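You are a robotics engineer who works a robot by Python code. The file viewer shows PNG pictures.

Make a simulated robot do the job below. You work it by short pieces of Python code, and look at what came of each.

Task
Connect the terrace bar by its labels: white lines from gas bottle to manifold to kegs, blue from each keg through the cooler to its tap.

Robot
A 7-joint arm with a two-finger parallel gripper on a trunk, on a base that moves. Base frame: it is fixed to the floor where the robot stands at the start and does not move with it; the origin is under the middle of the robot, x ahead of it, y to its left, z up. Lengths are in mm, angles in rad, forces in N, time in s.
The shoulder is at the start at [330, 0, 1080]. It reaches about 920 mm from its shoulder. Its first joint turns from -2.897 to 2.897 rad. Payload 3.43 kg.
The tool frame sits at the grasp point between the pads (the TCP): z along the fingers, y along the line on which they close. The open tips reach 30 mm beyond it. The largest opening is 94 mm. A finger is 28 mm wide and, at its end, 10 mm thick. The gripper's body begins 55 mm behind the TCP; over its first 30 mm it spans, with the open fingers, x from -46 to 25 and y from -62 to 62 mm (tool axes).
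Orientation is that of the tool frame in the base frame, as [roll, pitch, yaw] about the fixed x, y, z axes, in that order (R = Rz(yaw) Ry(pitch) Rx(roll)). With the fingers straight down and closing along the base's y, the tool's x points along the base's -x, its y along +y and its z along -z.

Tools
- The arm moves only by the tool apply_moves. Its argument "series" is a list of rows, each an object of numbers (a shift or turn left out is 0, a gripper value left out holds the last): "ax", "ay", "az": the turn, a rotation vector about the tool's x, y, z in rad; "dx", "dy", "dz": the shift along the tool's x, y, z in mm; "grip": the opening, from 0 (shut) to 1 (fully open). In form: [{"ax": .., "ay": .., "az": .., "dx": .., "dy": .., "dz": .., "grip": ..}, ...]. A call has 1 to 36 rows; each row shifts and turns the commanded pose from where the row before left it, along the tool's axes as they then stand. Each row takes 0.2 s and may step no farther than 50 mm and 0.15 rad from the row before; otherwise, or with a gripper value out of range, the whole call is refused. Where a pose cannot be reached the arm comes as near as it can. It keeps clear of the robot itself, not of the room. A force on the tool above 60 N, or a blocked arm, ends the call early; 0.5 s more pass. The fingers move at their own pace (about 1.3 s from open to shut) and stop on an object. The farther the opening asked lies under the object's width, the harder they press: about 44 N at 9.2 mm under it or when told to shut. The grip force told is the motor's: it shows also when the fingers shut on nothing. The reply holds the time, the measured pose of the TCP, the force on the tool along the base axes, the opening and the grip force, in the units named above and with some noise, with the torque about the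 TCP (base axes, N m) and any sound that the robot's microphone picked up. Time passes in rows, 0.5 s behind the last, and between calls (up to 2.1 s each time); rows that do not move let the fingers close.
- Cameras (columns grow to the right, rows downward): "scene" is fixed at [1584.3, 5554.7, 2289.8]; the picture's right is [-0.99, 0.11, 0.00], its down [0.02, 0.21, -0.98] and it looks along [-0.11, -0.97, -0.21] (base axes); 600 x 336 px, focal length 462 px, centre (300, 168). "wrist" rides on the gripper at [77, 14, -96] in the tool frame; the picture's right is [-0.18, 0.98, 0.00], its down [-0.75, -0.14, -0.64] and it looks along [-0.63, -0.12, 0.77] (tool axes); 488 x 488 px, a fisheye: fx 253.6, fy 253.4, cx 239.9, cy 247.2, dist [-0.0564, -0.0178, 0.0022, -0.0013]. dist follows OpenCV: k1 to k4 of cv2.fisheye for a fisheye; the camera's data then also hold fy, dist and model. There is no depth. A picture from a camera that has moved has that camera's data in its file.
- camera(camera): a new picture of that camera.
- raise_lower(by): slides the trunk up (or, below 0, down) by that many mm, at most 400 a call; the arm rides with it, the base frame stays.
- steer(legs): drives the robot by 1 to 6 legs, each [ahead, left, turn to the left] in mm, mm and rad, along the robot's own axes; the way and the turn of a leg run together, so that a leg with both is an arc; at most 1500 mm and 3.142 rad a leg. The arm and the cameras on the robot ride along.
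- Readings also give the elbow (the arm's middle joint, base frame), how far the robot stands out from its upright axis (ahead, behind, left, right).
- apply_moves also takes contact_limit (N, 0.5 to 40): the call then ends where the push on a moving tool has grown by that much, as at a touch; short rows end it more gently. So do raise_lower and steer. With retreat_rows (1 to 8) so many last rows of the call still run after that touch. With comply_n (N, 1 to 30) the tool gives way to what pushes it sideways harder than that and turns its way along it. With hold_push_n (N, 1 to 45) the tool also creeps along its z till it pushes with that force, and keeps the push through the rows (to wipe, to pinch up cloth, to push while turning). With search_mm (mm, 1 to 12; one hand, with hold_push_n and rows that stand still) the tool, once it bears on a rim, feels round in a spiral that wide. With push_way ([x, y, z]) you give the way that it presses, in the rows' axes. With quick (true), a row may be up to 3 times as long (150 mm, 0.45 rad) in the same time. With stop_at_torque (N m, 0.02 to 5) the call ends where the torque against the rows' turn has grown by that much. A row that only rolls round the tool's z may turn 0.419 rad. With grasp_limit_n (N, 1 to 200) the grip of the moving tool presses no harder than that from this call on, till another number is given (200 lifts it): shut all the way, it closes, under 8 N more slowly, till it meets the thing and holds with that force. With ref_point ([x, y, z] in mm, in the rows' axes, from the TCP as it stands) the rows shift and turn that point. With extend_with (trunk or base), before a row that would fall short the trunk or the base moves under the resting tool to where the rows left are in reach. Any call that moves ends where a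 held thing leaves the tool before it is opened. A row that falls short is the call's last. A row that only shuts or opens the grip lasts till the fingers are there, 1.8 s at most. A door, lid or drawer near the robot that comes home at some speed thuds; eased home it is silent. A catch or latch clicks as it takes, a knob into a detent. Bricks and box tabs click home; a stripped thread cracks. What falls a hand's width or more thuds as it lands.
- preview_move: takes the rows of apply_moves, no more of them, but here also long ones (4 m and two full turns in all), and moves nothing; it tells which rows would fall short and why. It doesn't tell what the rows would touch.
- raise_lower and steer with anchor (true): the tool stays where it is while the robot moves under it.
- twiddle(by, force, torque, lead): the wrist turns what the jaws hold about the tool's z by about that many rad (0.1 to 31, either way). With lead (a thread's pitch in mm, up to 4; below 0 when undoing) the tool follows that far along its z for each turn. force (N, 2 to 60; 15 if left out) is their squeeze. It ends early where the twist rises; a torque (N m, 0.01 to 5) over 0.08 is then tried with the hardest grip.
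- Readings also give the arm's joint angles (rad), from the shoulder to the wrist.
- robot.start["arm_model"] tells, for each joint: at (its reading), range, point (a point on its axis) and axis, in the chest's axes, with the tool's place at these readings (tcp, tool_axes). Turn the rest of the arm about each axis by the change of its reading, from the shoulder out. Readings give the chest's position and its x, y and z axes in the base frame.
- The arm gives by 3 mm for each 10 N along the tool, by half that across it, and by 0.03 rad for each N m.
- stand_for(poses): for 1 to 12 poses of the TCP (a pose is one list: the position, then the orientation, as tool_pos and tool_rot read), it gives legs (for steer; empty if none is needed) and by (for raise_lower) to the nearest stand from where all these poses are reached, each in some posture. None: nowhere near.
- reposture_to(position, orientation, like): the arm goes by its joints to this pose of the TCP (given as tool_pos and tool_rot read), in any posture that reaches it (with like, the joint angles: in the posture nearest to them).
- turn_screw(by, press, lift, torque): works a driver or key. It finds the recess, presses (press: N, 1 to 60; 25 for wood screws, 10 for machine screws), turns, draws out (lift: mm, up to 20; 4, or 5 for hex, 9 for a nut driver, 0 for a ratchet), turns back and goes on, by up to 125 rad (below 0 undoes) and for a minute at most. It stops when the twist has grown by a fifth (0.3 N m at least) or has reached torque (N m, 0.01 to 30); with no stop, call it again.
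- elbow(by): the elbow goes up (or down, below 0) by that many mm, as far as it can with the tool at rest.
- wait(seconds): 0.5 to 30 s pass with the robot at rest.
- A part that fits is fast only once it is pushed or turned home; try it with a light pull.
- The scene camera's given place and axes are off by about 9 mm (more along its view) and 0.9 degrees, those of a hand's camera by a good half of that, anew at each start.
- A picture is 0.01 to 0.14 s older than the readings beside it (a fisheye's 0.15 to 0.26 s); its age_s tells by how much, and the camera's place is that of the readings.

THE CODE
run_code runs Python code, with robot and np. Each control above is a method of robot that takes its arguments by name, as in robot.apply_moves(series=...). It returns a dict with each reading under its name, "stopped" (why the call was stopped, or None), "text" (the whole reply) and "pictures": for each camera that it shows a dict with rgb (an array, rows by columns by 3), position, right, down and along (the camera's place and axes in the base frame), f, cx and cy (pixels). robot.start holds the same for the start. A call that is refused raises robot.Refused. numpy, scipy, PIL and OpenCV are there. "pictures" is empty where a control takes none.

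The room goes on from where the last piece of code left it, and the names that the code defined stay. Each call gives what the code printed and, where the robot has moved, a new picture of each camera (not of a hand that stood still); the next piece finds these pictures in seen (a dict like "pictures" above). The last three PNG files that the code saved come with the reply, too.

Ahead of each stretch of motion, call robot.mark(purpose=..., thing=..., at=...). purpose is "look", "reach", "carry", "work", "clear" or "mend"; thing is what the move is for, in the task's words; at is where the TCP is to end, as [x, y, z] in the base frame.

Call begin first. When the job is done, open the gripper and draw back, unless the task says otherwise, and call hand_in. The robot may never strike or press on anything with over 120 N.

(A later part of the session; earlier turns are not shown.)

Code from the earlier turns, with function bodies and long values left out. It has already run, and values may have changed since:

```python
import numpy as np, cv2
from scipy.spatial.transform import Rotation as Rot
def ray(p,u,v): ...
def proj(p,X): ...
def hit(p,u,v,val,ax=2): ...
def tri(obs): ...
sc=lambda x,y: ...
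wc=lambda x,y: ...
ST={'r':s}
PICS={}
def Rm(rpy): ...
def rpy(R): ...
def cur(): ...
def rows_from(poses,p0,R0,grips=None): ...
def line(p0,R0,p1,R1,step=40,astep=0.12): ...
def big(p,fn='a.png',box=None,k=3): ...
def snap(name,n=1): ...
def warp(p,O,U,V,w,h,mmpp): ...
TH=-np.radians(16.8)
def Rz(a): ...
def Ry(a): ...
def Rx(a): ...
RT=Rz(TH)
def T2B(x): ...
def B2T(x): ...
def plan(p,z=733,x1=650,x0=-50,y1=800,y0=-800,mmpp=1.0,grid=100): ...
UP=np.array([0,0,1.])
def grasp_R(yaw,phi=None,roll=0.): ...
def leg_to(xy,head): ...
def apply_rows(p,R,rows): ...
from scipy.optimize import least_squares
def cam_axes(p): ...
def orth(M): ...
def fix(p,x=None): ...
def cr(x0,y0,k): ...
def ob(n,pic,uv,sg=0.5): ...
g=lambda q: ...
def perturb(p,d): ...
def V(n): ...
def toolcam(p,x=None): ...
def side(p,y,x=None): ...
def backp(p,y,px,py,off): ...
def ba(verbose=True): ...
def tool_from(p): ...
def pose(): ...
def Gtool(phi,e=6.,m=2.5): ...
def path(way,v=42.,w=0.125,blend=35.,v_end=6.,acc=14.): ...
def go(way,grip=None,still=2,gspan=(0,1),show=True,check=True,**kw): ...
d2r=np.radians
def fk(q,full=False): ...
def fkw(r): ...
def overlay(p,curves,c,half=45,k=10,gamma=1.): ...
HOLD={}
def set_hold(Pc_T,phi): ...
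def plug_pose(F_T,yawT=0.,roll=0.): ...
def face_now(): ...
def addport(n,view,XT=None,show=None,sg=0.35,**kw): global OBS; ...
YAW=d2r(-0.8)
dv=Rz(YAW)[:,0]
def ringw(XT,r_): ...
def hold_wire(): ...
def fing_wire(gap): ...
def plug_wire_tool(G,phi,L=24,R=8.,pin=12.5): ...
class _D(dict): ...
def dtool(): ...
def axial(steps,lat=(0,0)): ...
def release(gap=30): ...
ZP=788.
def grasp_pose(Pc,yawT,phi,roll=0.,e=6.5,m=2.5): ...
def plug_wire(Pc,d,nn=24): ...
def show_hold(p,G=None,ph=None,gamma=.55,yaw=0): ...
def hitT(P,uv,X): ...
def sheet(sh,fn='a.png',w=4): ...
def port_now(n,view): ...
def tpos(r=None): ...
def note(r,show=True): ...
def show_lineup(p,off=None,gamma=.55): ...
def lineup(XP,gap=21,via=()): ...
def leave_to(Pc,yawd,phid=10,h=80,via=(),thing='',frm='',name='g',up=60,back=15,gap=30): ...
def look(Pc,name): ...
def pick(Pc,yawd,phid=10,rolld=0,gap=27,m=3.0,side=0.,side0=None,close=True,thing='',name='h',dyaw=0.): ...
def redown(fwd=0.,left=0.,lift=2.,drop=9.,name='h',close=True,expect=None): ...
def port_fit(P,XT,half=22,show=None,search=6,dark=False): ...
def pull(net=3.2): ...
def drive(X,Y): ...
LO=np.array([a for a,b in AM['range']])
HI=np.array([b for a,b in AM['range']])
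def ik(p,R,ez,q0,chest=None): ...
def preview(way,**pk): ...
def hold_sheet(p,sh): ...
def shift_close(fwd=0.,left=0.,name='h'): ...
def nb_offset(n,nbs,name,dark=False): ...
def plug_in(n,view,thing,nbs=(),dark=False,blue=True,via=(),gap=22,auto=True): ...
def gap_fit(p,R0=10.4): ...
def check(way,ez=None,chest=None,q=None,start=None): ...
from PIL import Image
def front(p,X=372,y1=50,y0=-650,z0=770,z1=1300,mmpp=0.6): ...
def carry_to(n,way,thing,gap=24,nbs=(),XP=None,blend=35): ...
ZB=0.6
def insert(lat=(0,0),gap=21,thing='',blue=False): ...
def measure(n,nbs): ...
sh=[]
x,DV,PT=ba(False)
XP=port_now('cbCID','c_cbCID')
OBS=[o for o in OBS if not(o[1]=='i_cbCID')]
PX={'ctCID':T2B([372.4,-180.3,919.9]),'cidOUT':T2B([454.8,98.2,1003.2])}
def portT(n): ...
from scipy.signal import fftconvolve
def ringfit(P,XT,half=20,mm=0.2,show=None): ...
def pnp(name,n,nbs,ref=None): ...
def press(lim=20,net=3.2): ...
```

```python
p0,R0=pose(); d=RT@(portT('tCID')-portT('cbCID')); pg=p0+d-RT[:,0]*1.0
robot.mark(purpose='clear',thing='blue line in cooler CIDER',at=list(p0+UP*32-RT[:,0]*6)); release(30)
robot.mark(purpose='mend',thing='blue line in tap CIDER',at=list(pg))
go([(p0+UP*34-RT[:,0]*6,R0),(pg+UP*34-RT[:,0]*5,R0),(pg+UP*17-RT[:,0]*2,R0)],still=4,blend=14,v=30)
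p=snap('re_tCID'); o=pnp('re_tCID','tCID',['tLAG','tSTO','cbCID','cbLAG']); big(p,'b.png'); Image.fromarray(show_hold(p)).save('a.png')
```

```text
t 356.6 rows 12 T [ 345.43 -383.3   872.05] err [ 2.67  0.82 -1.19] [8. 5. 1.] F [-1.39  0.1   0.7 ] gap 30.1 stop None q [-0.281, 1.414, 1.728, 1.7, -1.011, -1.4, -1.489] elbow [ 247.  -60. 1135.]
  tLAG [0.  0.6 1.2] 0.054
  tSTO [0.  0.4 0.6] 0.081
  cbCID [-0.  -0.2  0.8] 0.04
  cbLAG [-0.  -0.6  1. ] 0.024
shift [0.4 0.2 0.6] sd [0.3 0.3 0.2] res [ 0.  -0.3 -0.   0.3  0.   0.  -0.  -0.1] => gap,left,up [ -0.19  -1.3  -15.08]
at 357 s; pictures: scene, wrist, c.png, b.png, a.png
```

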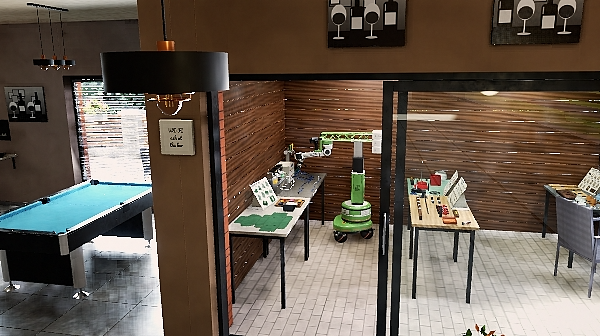

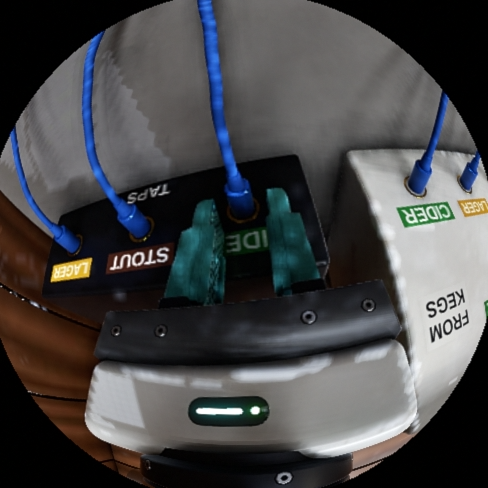

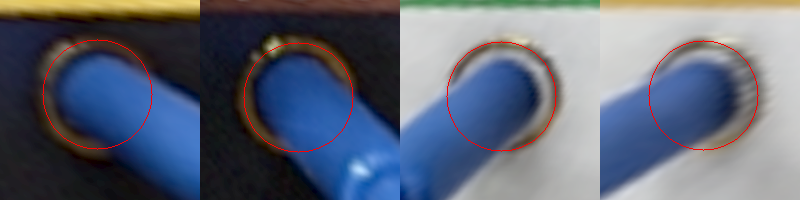

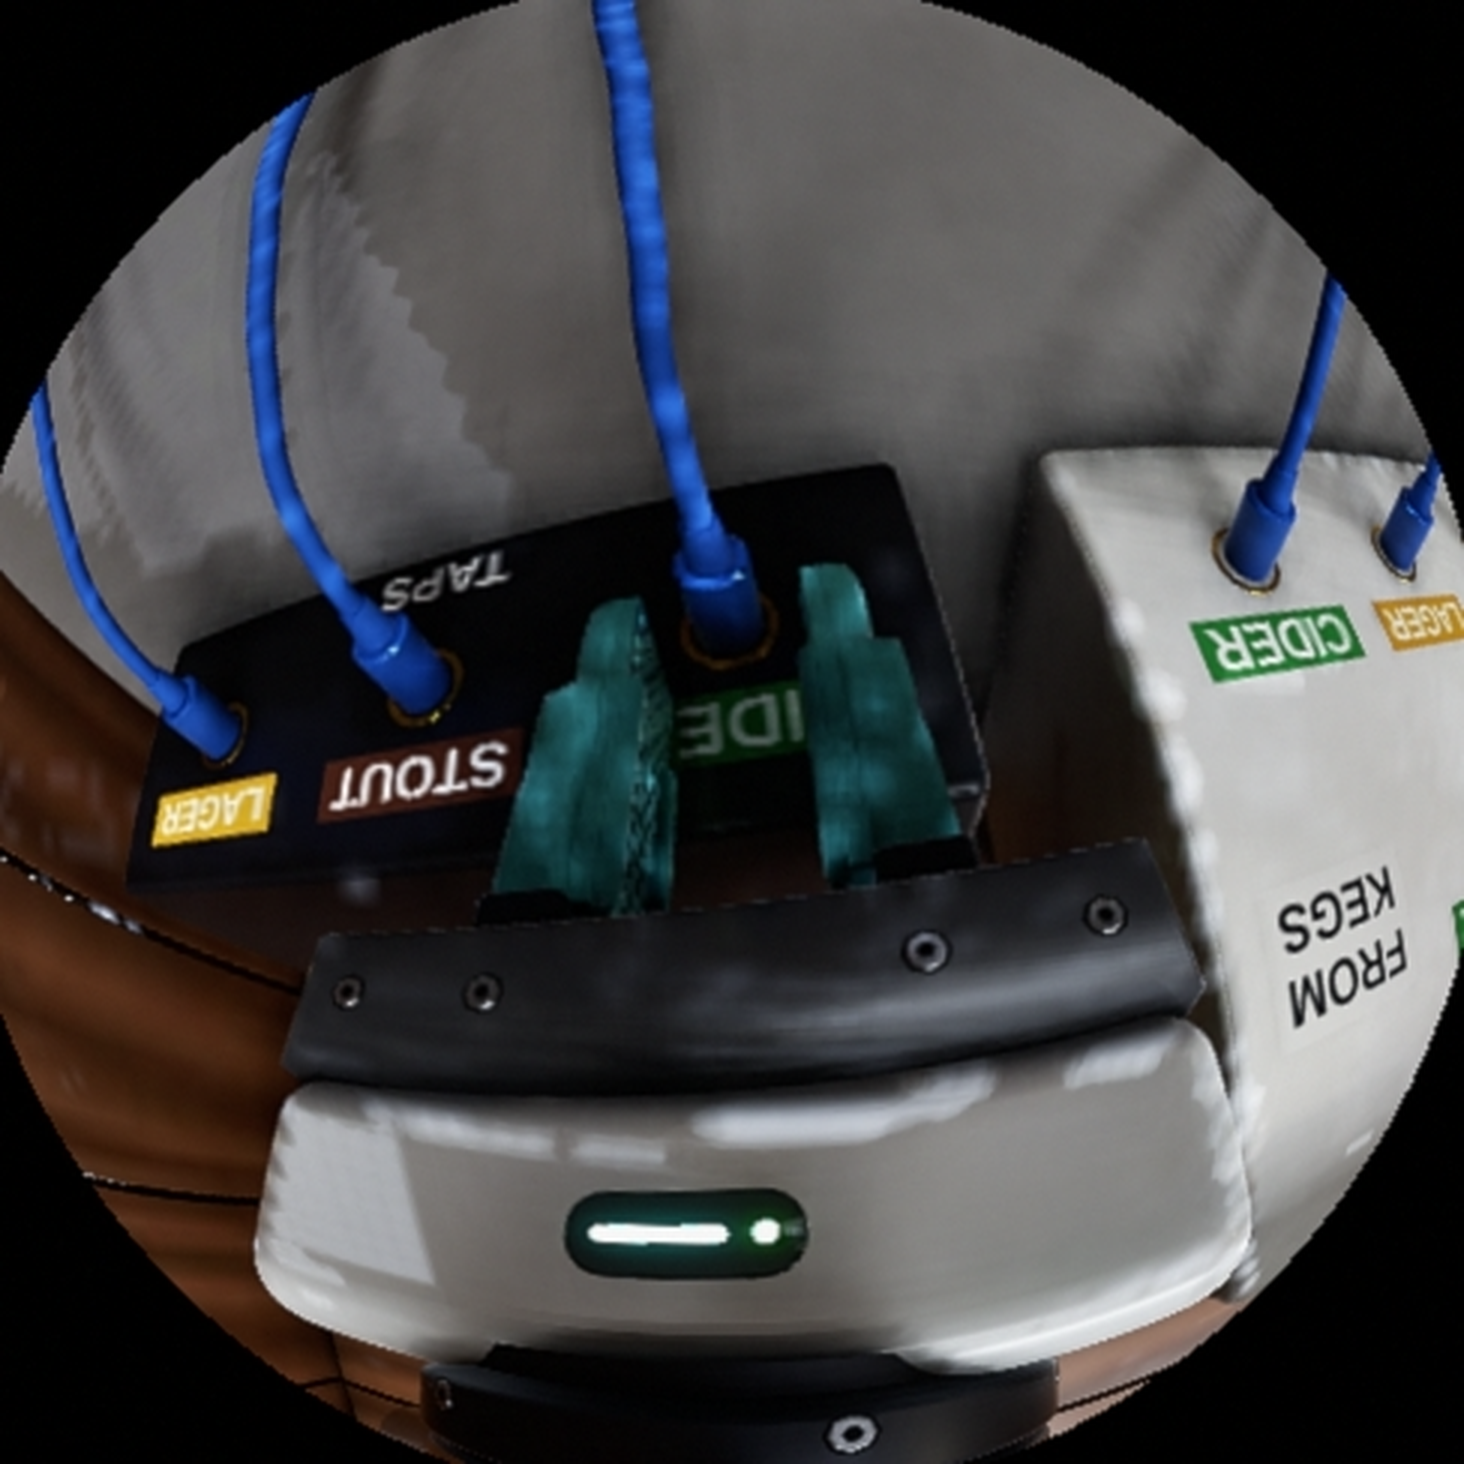

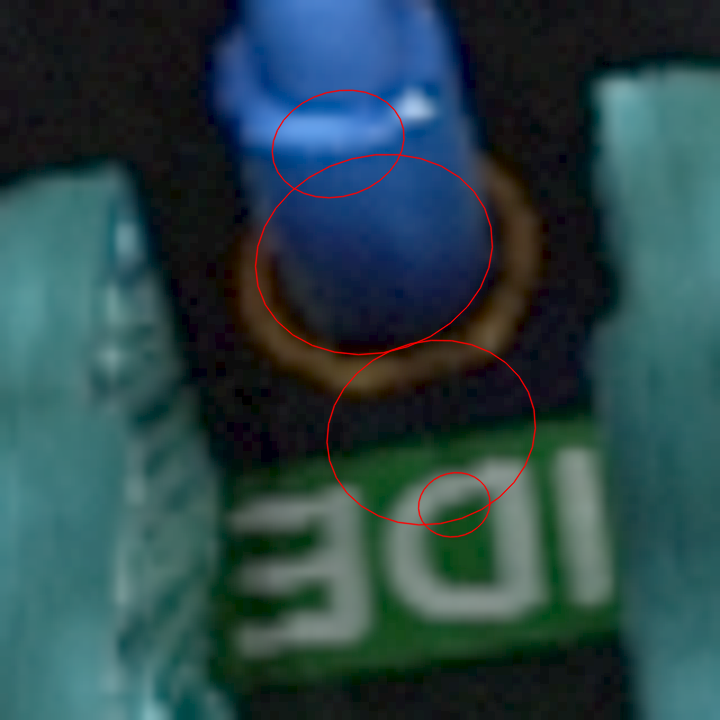

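```python
d=dtool();u=np.array([-np.sin(HOLD['phi']),0,-np.cos(HOLD['phi'])]);Y=np.array([0,1.,0])
vs=[-u*4-d*0.8-Y*0.5,-u*5-d*0.4-Y*0.4,-u*4,-u*2.5,-u*1.2]
r=note(robot.apply_moves(series=[dict(dx=float(v[0]),dy=float(v[1]),dz=float(v[2])) for v in vs]+[{'dx':0.}]*2,contact_limit=5))
o=pnp_=None; p=snap('re2'); o=pnp('re2','tCID',['tLAG','tSTO','cbCID','cbLAG'])
if not r['stopped'] and abs(o[1])<1.6:
    r=note(robot.apply_moves(series=[{'grip':0.}]+[{'dx':0.}]*4)); print(RT.T@np.array(r['mean force']))
Image.fromarray(show_hold(snap('home'))).save('a.png')
```

```text
t 358.2 T [ 342.87 -385.55  854.2 ] F [ 0.13  0.25 -1.  ] gap 30.1 0.1 []
  tLAG [0.  1.2 0.6] 0.062
  tSTO [0.  1.2 0. ] 0.088
  cbCID [0.  1.  0.2] 0.05
  cbLAG [0.  0.8 0.4] 0.029
shift [0.1 1.1 0.2] sd [0.3 0.4 0.2] res [ 0.1 -0.3 -0.1  0.3  0.   0.1 -0.  -0.1] => gap,left,up [0.53 0.13 2.15]
t 360.0 T [ 343.05 -385.81  853.8 ] F [-0.63 -1.03  0.3 ] gap 14.4 43.8 []
[ 0.01 -0.71 -0.08]
at 360 s; pictures: scene, wrist, c.png, a.png
```

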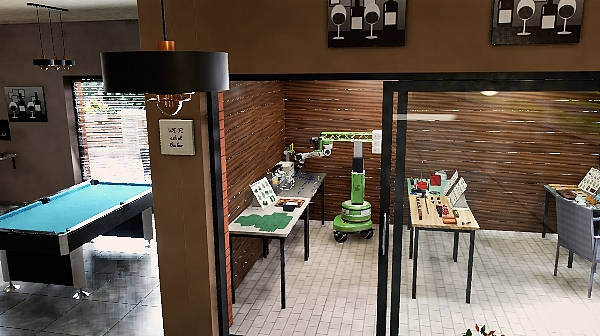

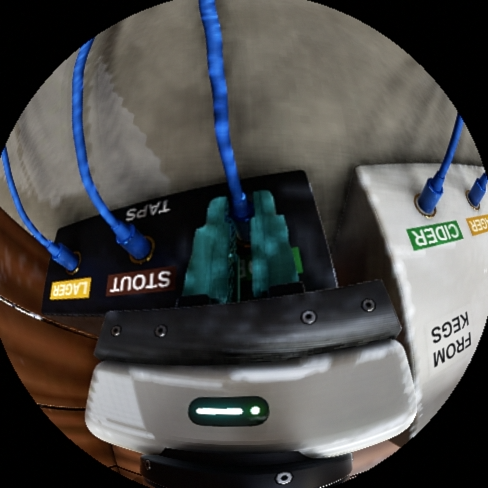

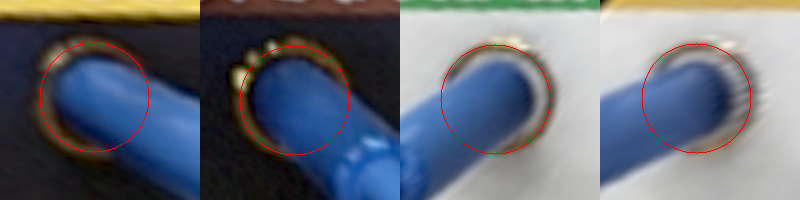

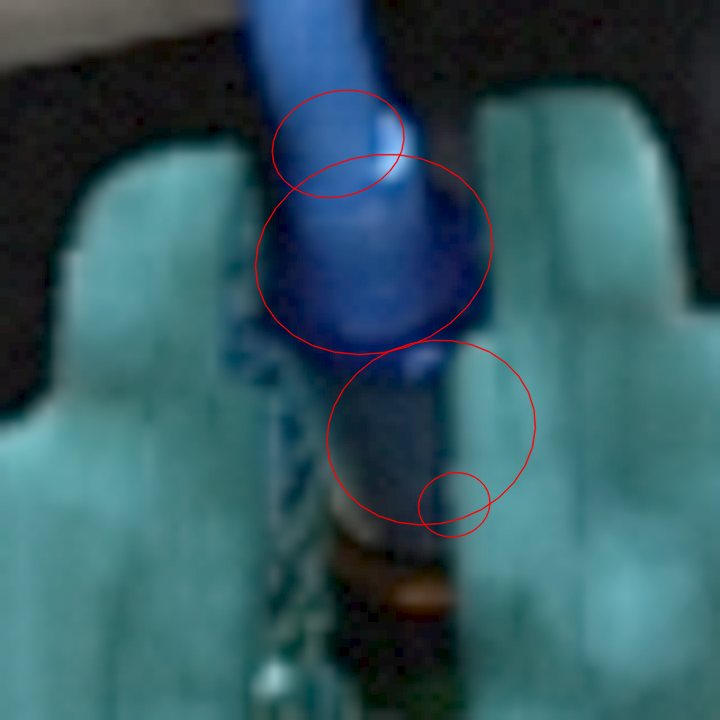

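```python
p0,R0=pose(); robot.mark(purpose='work',thing='blue line in tap CIDER',at=list(p0))
b=tpos(); r=note(robot.apply_moves(series=axial([-0.7]*9),contact_limit=4.5)); print('moved',(tpos()-b)@dv)
Image.fromarray(np.hstack([show_hold(PICS['home']),show_hold(snap('pulled'))])).save('b.png')
```

```text
t 361.3 T [ 343.15 -385.78  853.9 ] F [ 0.5  -0.27  0.7 ] gap 14.4 44.0 ['stopped in row 4:']
moved 0.09531906677945962
at 361 s; pictures: scene, wrist, b.png
```

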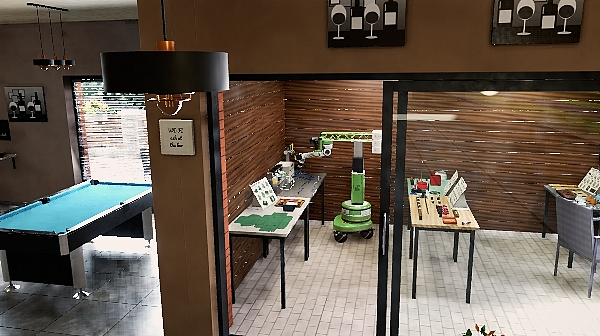

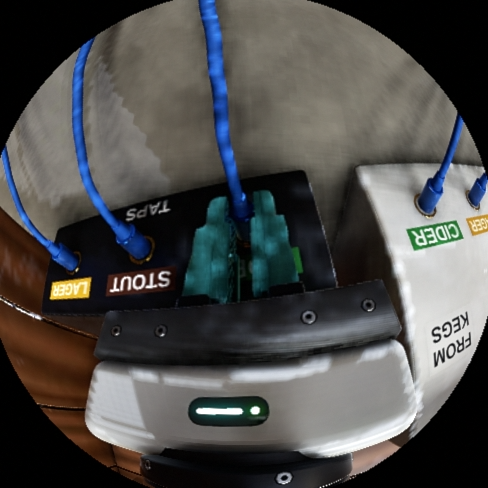

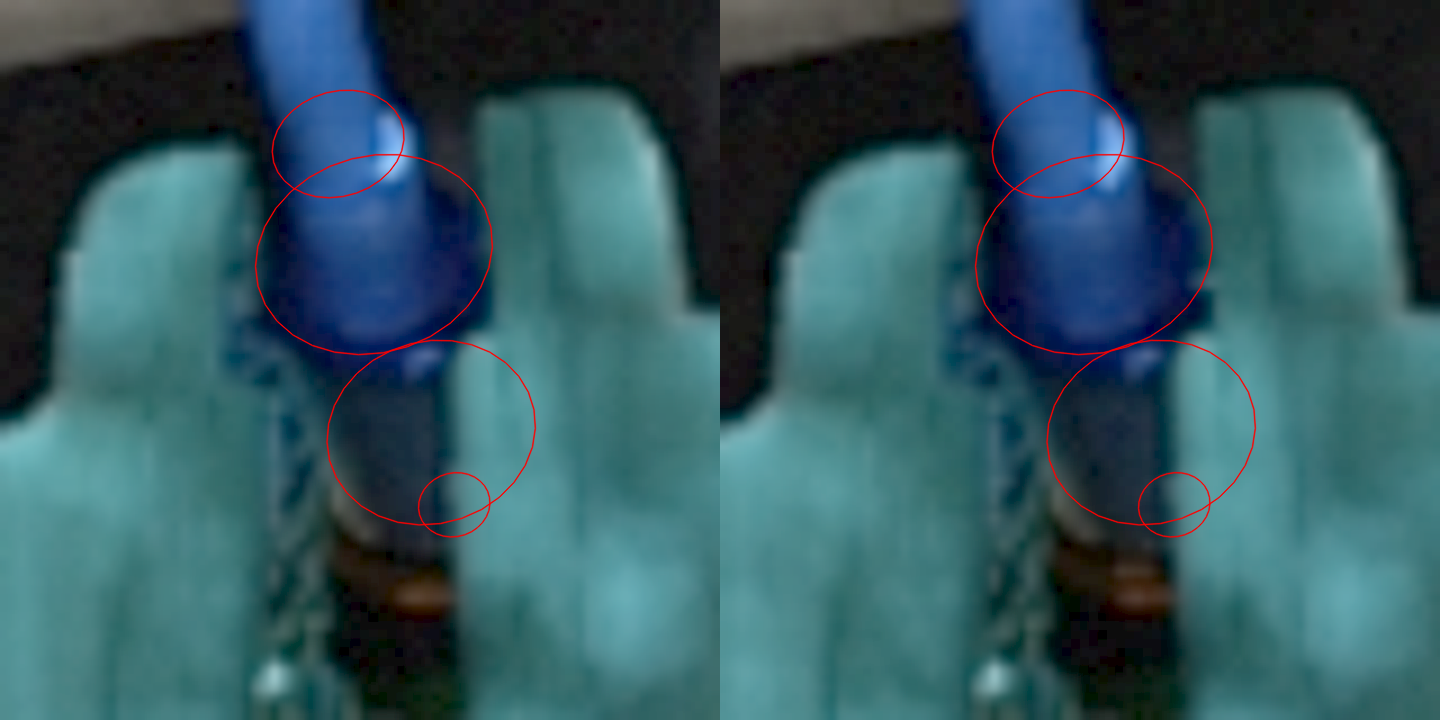

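```python
def seat_crop(name,n,k=10,half=22,gamma=.55):
    P=fix(PICS[name]); X,sc=ringfit(P,portT(n)); left=np.array([-dv[1],dv[0],0]); t=np.linspace(0,2*np.pi,40)
    circ=lambda back,r:np.array([T2B(X-dv*back+left*r*np.cos(a)+UP*r*np.sin(a)) for a in t])
    c=proj(P,T2B(X-dv*14)).ravel()
    im=overlay(P,[circ(0,11),circ(0,8.1),circ(24.5,8.1)],(int(c[0]),int(c[1])),half=half,k=k,gamma=gamma).copy()
    cv2.putText(im,n,(5,20),0,0.7,(255,255,0),2); return im
rows=[np.hstack([seat_crop('c_cbCID',n,k=8) for n in('tSTO','tCID','cbLAG')]),np.hstack([seat_crop('i_cbCID',n,k=8) for n in('tSTO','tCID','cbLAG')]),np.hstack([seat_crop('re_tCID',n,k=8) for n in('tSTO','tCID','cbCID')])]
Image.fromarray(np.vstack(rows)).save('a.png')
```

```text
at 361 s; pictures: a.png
```

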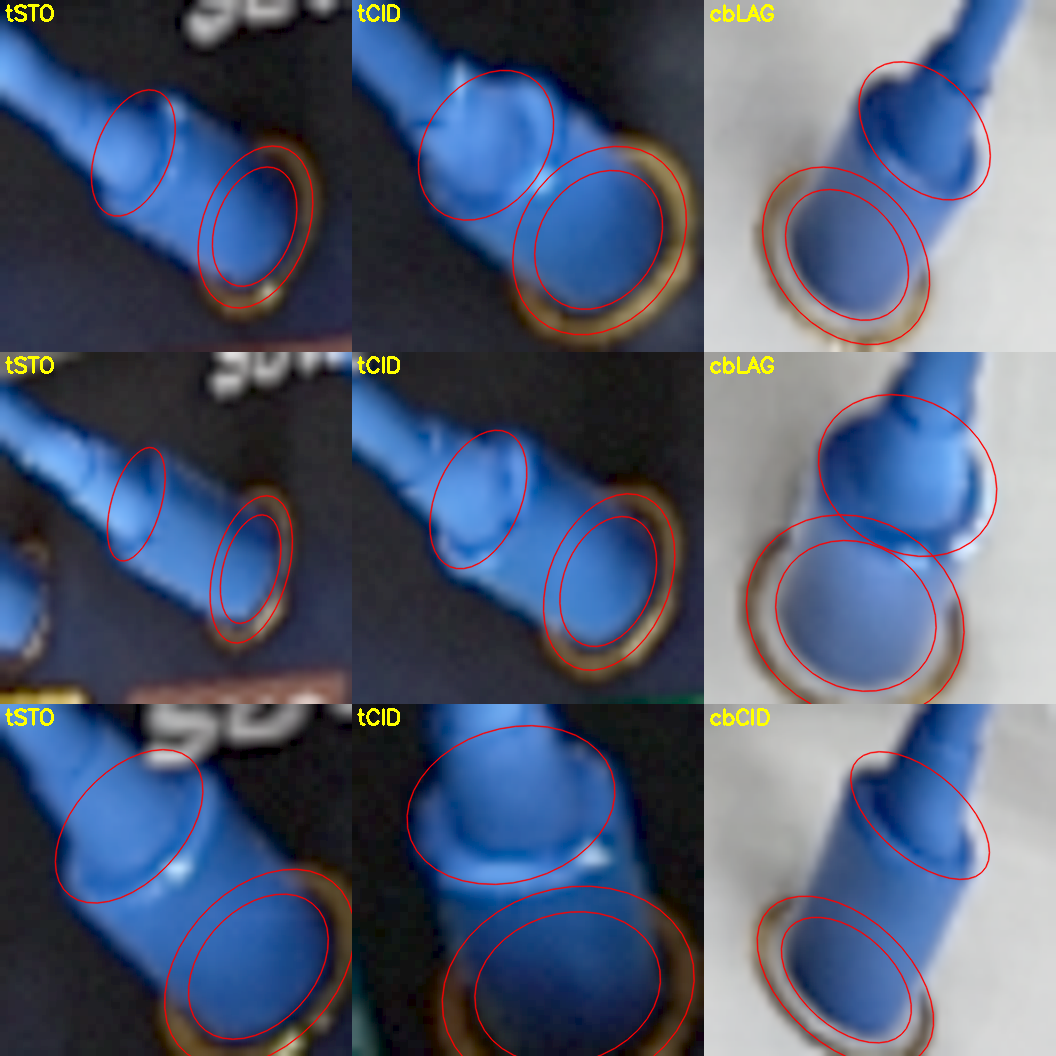

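```python
Pc=[32.5,62.5]
via=[(T2B([240,-330,920]),grasp_R(d2r(12)+TH,d2r(20))),(T2B([160,-70,900]),grasp_R(d2r(52)+TH,d2r(14)))]
pg,Rg=grasp_pose([Pc[0],Pc[1],ZP],d2r(90),d2r(10)); p0,R0=pose()
for h in(55,40):
    way=[(p0+UP*40-RT[:,0]*20,R0)]+via+[(pg-Rg[:,2]*h,Rg)]
    q=check(way); print(preview(way)); print(preview(way+[(pg-UP*3,Rg)]))
print(ST['r']['chest position'],LO,HI)
```

```text
margins [0.91 0.75 0.58 0.03 1.79 0.27 0.76] err 0.0 end q [-1.95  1.41  1.98  2.53 -1.   -1.57 -2.21] elbow x max 250.0 end [-212.  225. 1127.]
(18, 'every row is in reach')
(20, 'every row is in reach')
margins [0.92 0.75 0.53 0.05 1.79 0.27 0.76] err 0.0 end q [-1.95  1.42  2.03  2.5  -0.96 -1.53 -2.21] elbow x max 250.0 end [-210.  226. 1127.]
(18, 'every row is in reach')
(19, 'every row is in reach')
[618.6, -448.8, 1200.3] [-2.86 -1.15 -2.57  0.03 -2.86 -2.01 -3.  ] [2.86 2.16 2.57 2.57 2.86 2.01 3.  ]
at 361 s; pictures: scene, wrist
```

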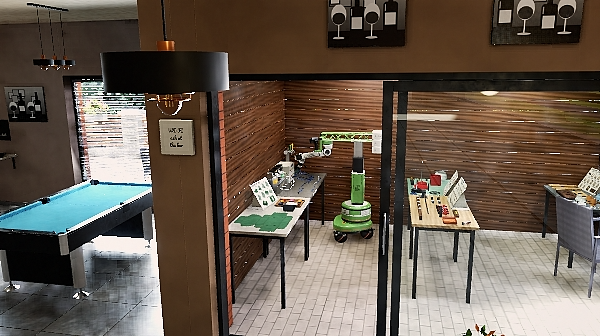

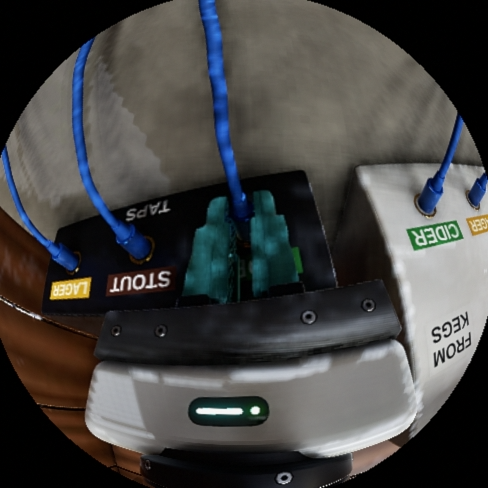

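```python
leave_to(Pc,90,phid=10,h=45,via=via,thing='white line (cider gas), left plug',frm='blue line in tap CIDER',name='g2L',up=40,back=20); print(B2T(ST['r']['chest position']))
```

```text
t 366.5 rows 22 T [ 30.05  46.63 857.18] err [-2.45  0.45 -0.44] [ 0. -6. -1.] F [ 0.14 -0.48  0.  ] gap 30.4 stop None q [-1.897, 1.489, 2.059, 2.517, -0.977, -1.471, -2.285] elbow [-198.  236. 1150.]
[-109.53 -124.37 1199.7 ]
at 367 s; pictures: scene, wrist, a.png, b.png
```

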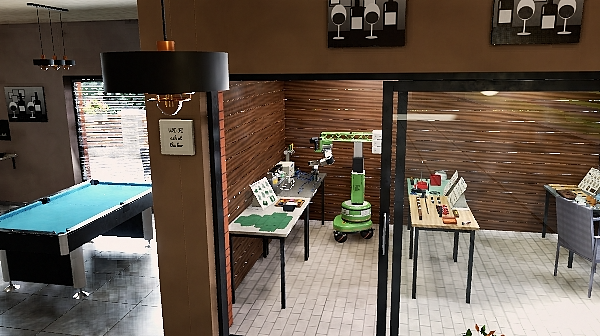

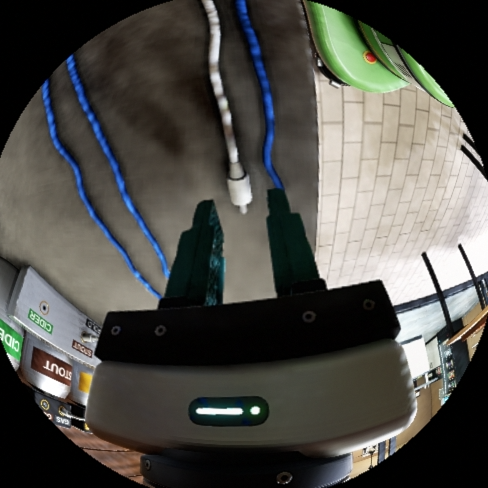

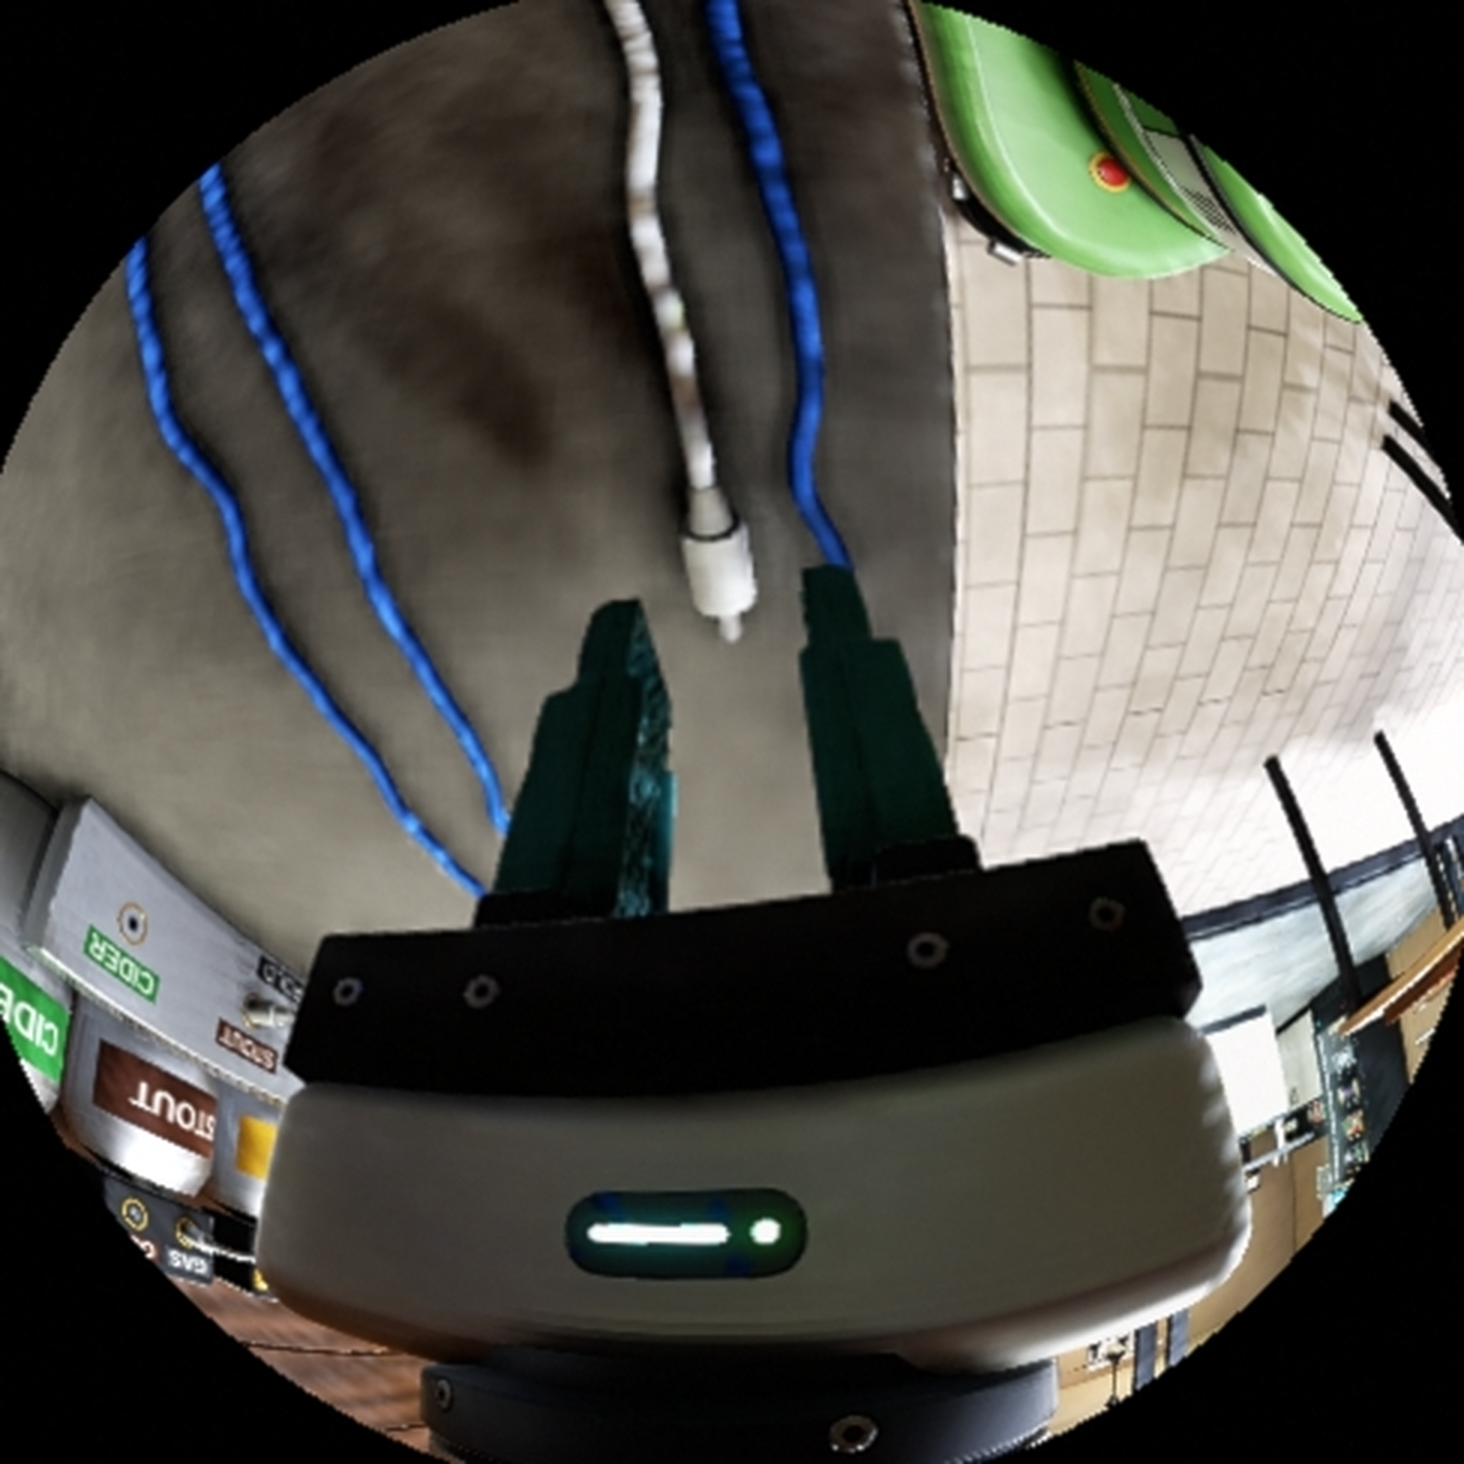

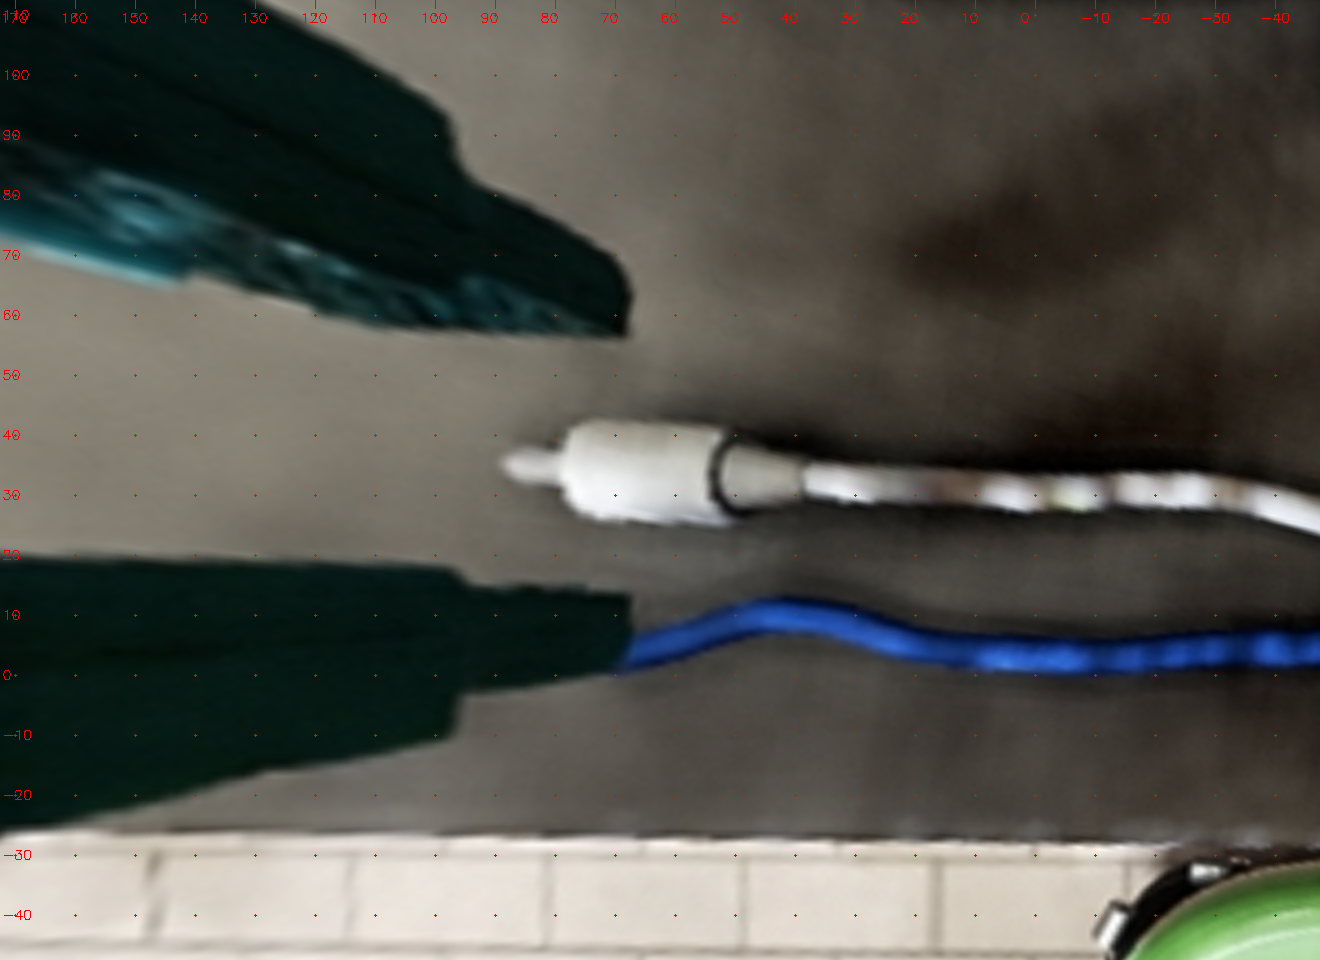

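```python
pick([33.8,62.2],87.5,phid=10,gap=25,m=5.2,side=-5.,side0=0.,thing='white line (cider gas), left plug',name='h2L')
```

```text
>> ['stopped in row 13']
touch True off plan [ 1.62 -0.96  0.72] F [-0.64 -0.3   1.  ]
t 371.4 T [ 39.89  49.86 810.7 ] F [ 0.63 -0.02  0.1 ] gap 14.1 44.2 []
at 371 s; pictures: scene, wrist, a.png
```

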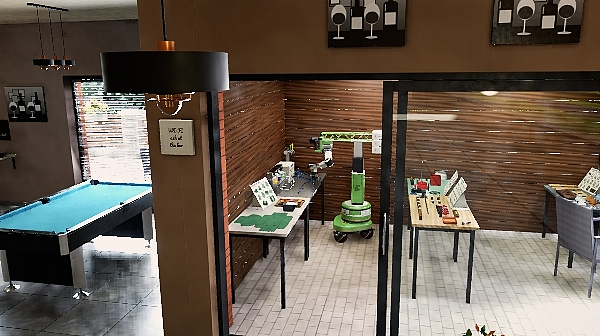

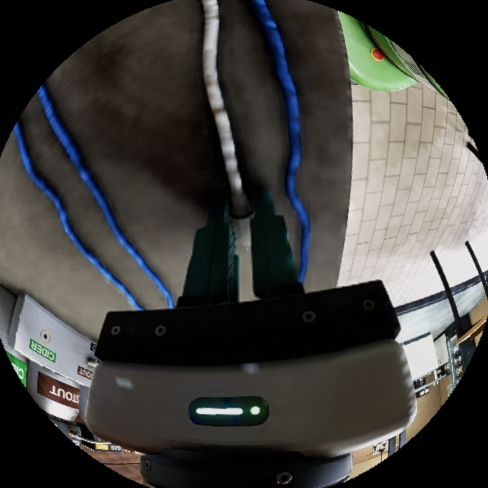

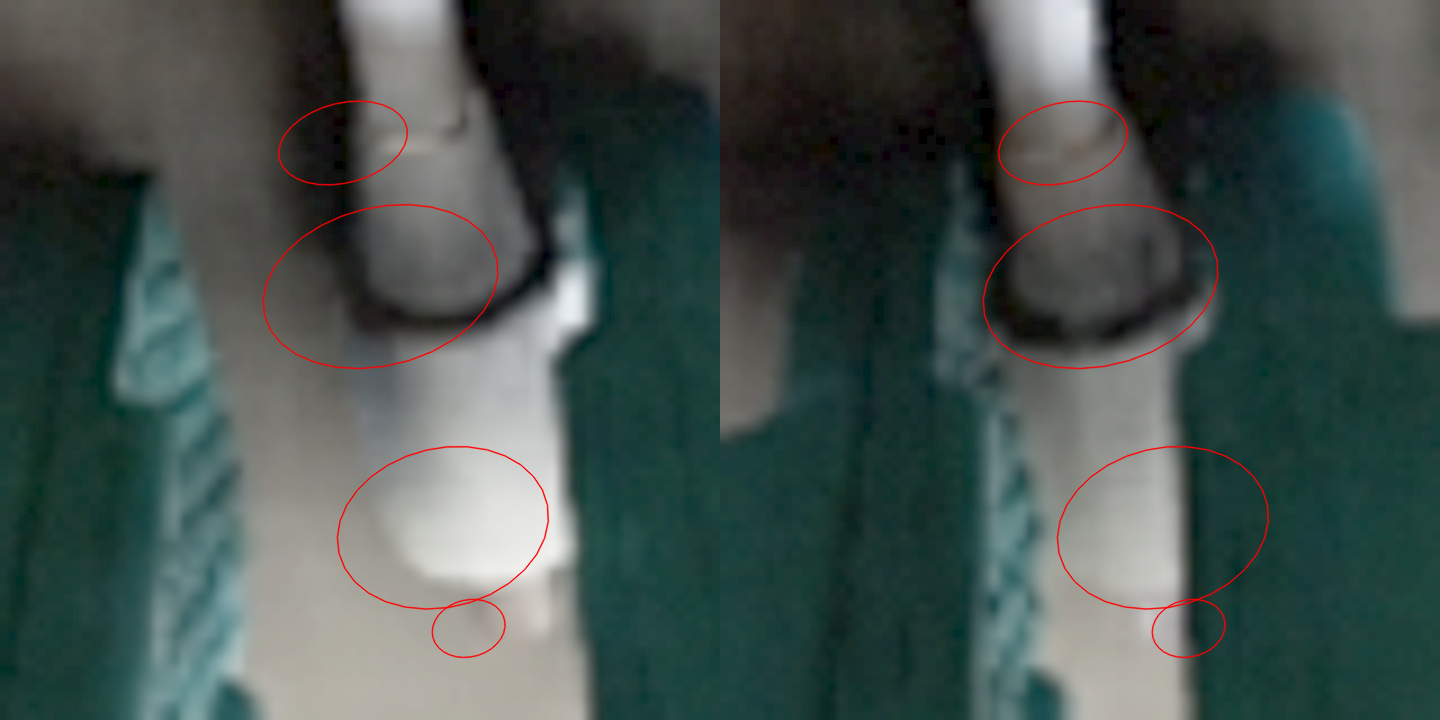

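```python
def carry_to(n,way,thing,nbs,gap=25,blend=35,**kw):
    XP=portT(n); tgt=plug_pose(XP-dv*gap+UP*ZB,YAW); pre=plug_pose(XP-dv*(gap+25)+UP*(ZB+5),YAW)
    robot.mark(purpose='carry',thing=thing,at=list(plug_pose(XP,YAW)[0]))
    go(list(way)+[pre,tgt],still=4,blend=blend,**kw); HOLD['XP']=XP
    return measure(n,nbs)
def measure(n,nbs):
    p=snap('i_'+n); o=pnp('i_'+n,n,nbs); u=np.array([-np.sin(HOLD['phi']),0,-np.cos(HOLD['phi'])])
    HOLD['port_tool']=HOLD['G']+o[0]*dtool()-u*ZB; off=gap_fit(p); print('between the fingers: left,up',off)
    Image.fromarray(np.hstack([cv2.resize(show_hold(p),(600,600)),show_lineup(p,o[1:])[:,600:]])).save('a.png'); big(p,'b.png'); return o,off
HOLD.update(G=Gtool(d2r(10),7,3.3),phi=d2r(10),light=True); ZB=1.0
p0,R0=pose()
way=[(p0+UP*40+RT[:,1]*25,R0),plug_pose([70,315,850],d2r(82)),plug_pose([200,185,858],d2r(38))]
check(way+[plug_pose(portT('mCID'),YAW)])
o,off=carry_to('mCID',way,'white line to manifold CIDER',['mLAG','mSTO','cbSTO','ctSTO'])
```

```text
margins [0.73 0.75 0.47 0.14 1.47 0.52 0.84] err 0.0 end q [-1.37  1.39  1.75  1.42 -1.4  -1.19 -0.08] elbow x max 2.0 end [   2.  224. 1125.]
  >> ['the upper arm leant on something, up to 34 N', 'stops so far: 1', "stopped in row 18: the arm was blocked (upper arm on the robot's body); the commanded pose is now the measured one"]
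t 375.3 rows 26 T [221.87 173.21 872.01] err [-107.16    7.33   20.99] [-10.   5. 463.] F [ 0.43 -0.39 -0.1 ] gap 14.1 stop stopped in row 18: the arm was blocked (upper arm on the robot's body); the commanded pose is now the measured one q [-1.653, 1.607, 1.929, 1.854, -1.395, -1.08, -0.705] elbow [-104.  246. 1196.]
  mLAG [0.1 6.  6. ] 0.0
  mSTO [0.1 6.  6. ] 0.0
  cbSTO [0.1 3.6 1. ] 0.009
  ctSTO [0.  2.8 0.4] 0.02
shift [-1.  5.  4.] sd [0.5 0.5 0.3] res [-0.1  0.  -0.5 -0.9  0.1 -0.4 -0.1  1. ] => gap,left,up [114.86 -68.47 -17.14]
between the fingers: left,up [-0.5  1. ]
at 375 s; pictures: scene, wrist, c.png, a.png, b.png
```

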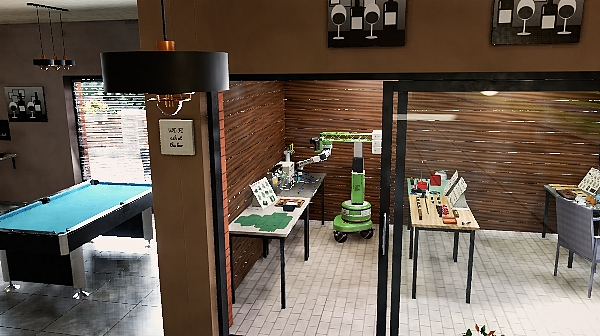

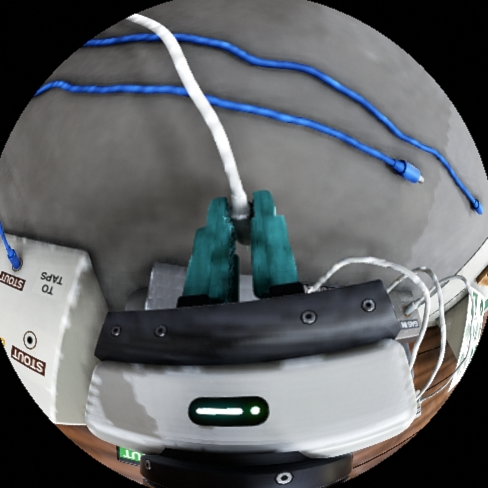

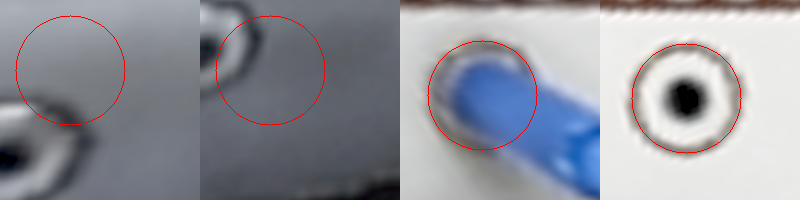

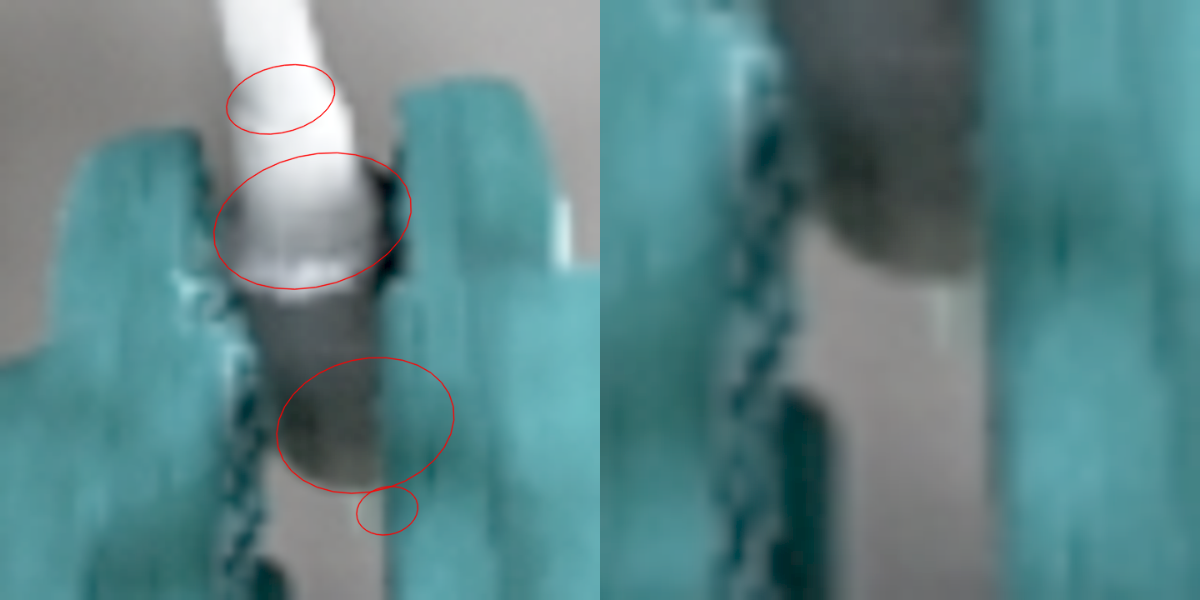

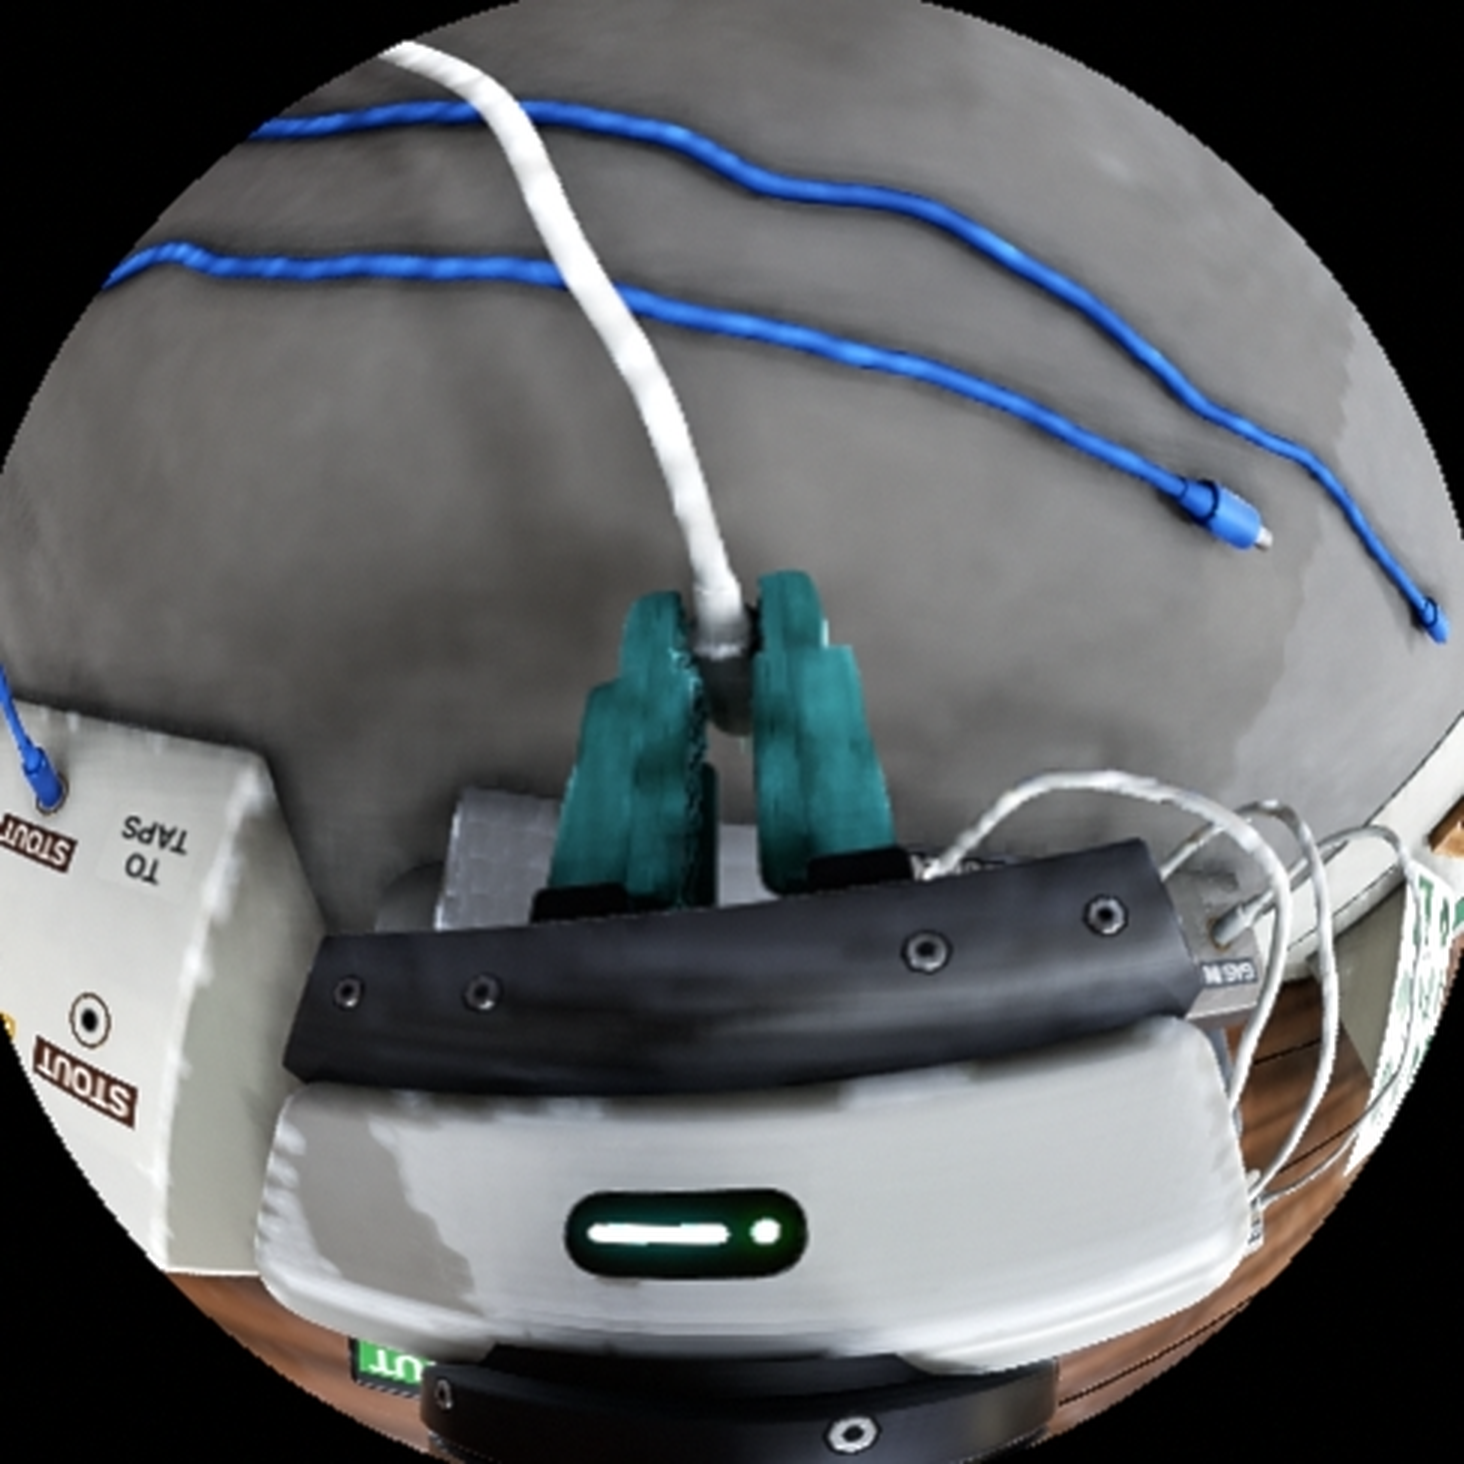

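```python
Image.fromarray(seen['scene']['rgb'][115:195,280:380]).resize((1250,1000),Image.BICUBIC).save('a.png')
robot.mark(purpose='mend',thing='white line to manifold CIDER',at=list(pose()[0]))
r=note(robot.elbow(by=-110)); print(r['joint angles'],B2T(r['elbow']),B2T(r['chest position']))
```

```text
t 376.6 T [221.24 170.94 870.5 ] F [ 1.26 -0.35 -1.1 ] gap 14.1 44.2 ['the upper arm leant on something, up to 20 N', 'stops so far: 1']
[-1.745, 1.271, 1.644, 1.868, -1.176, -1.445, -0.588] [-133.85  231.6  1083.5 ] [-110.91 -124.99 1196.6 ]
at 377 s; pictures: scene, wrist, a.png
```

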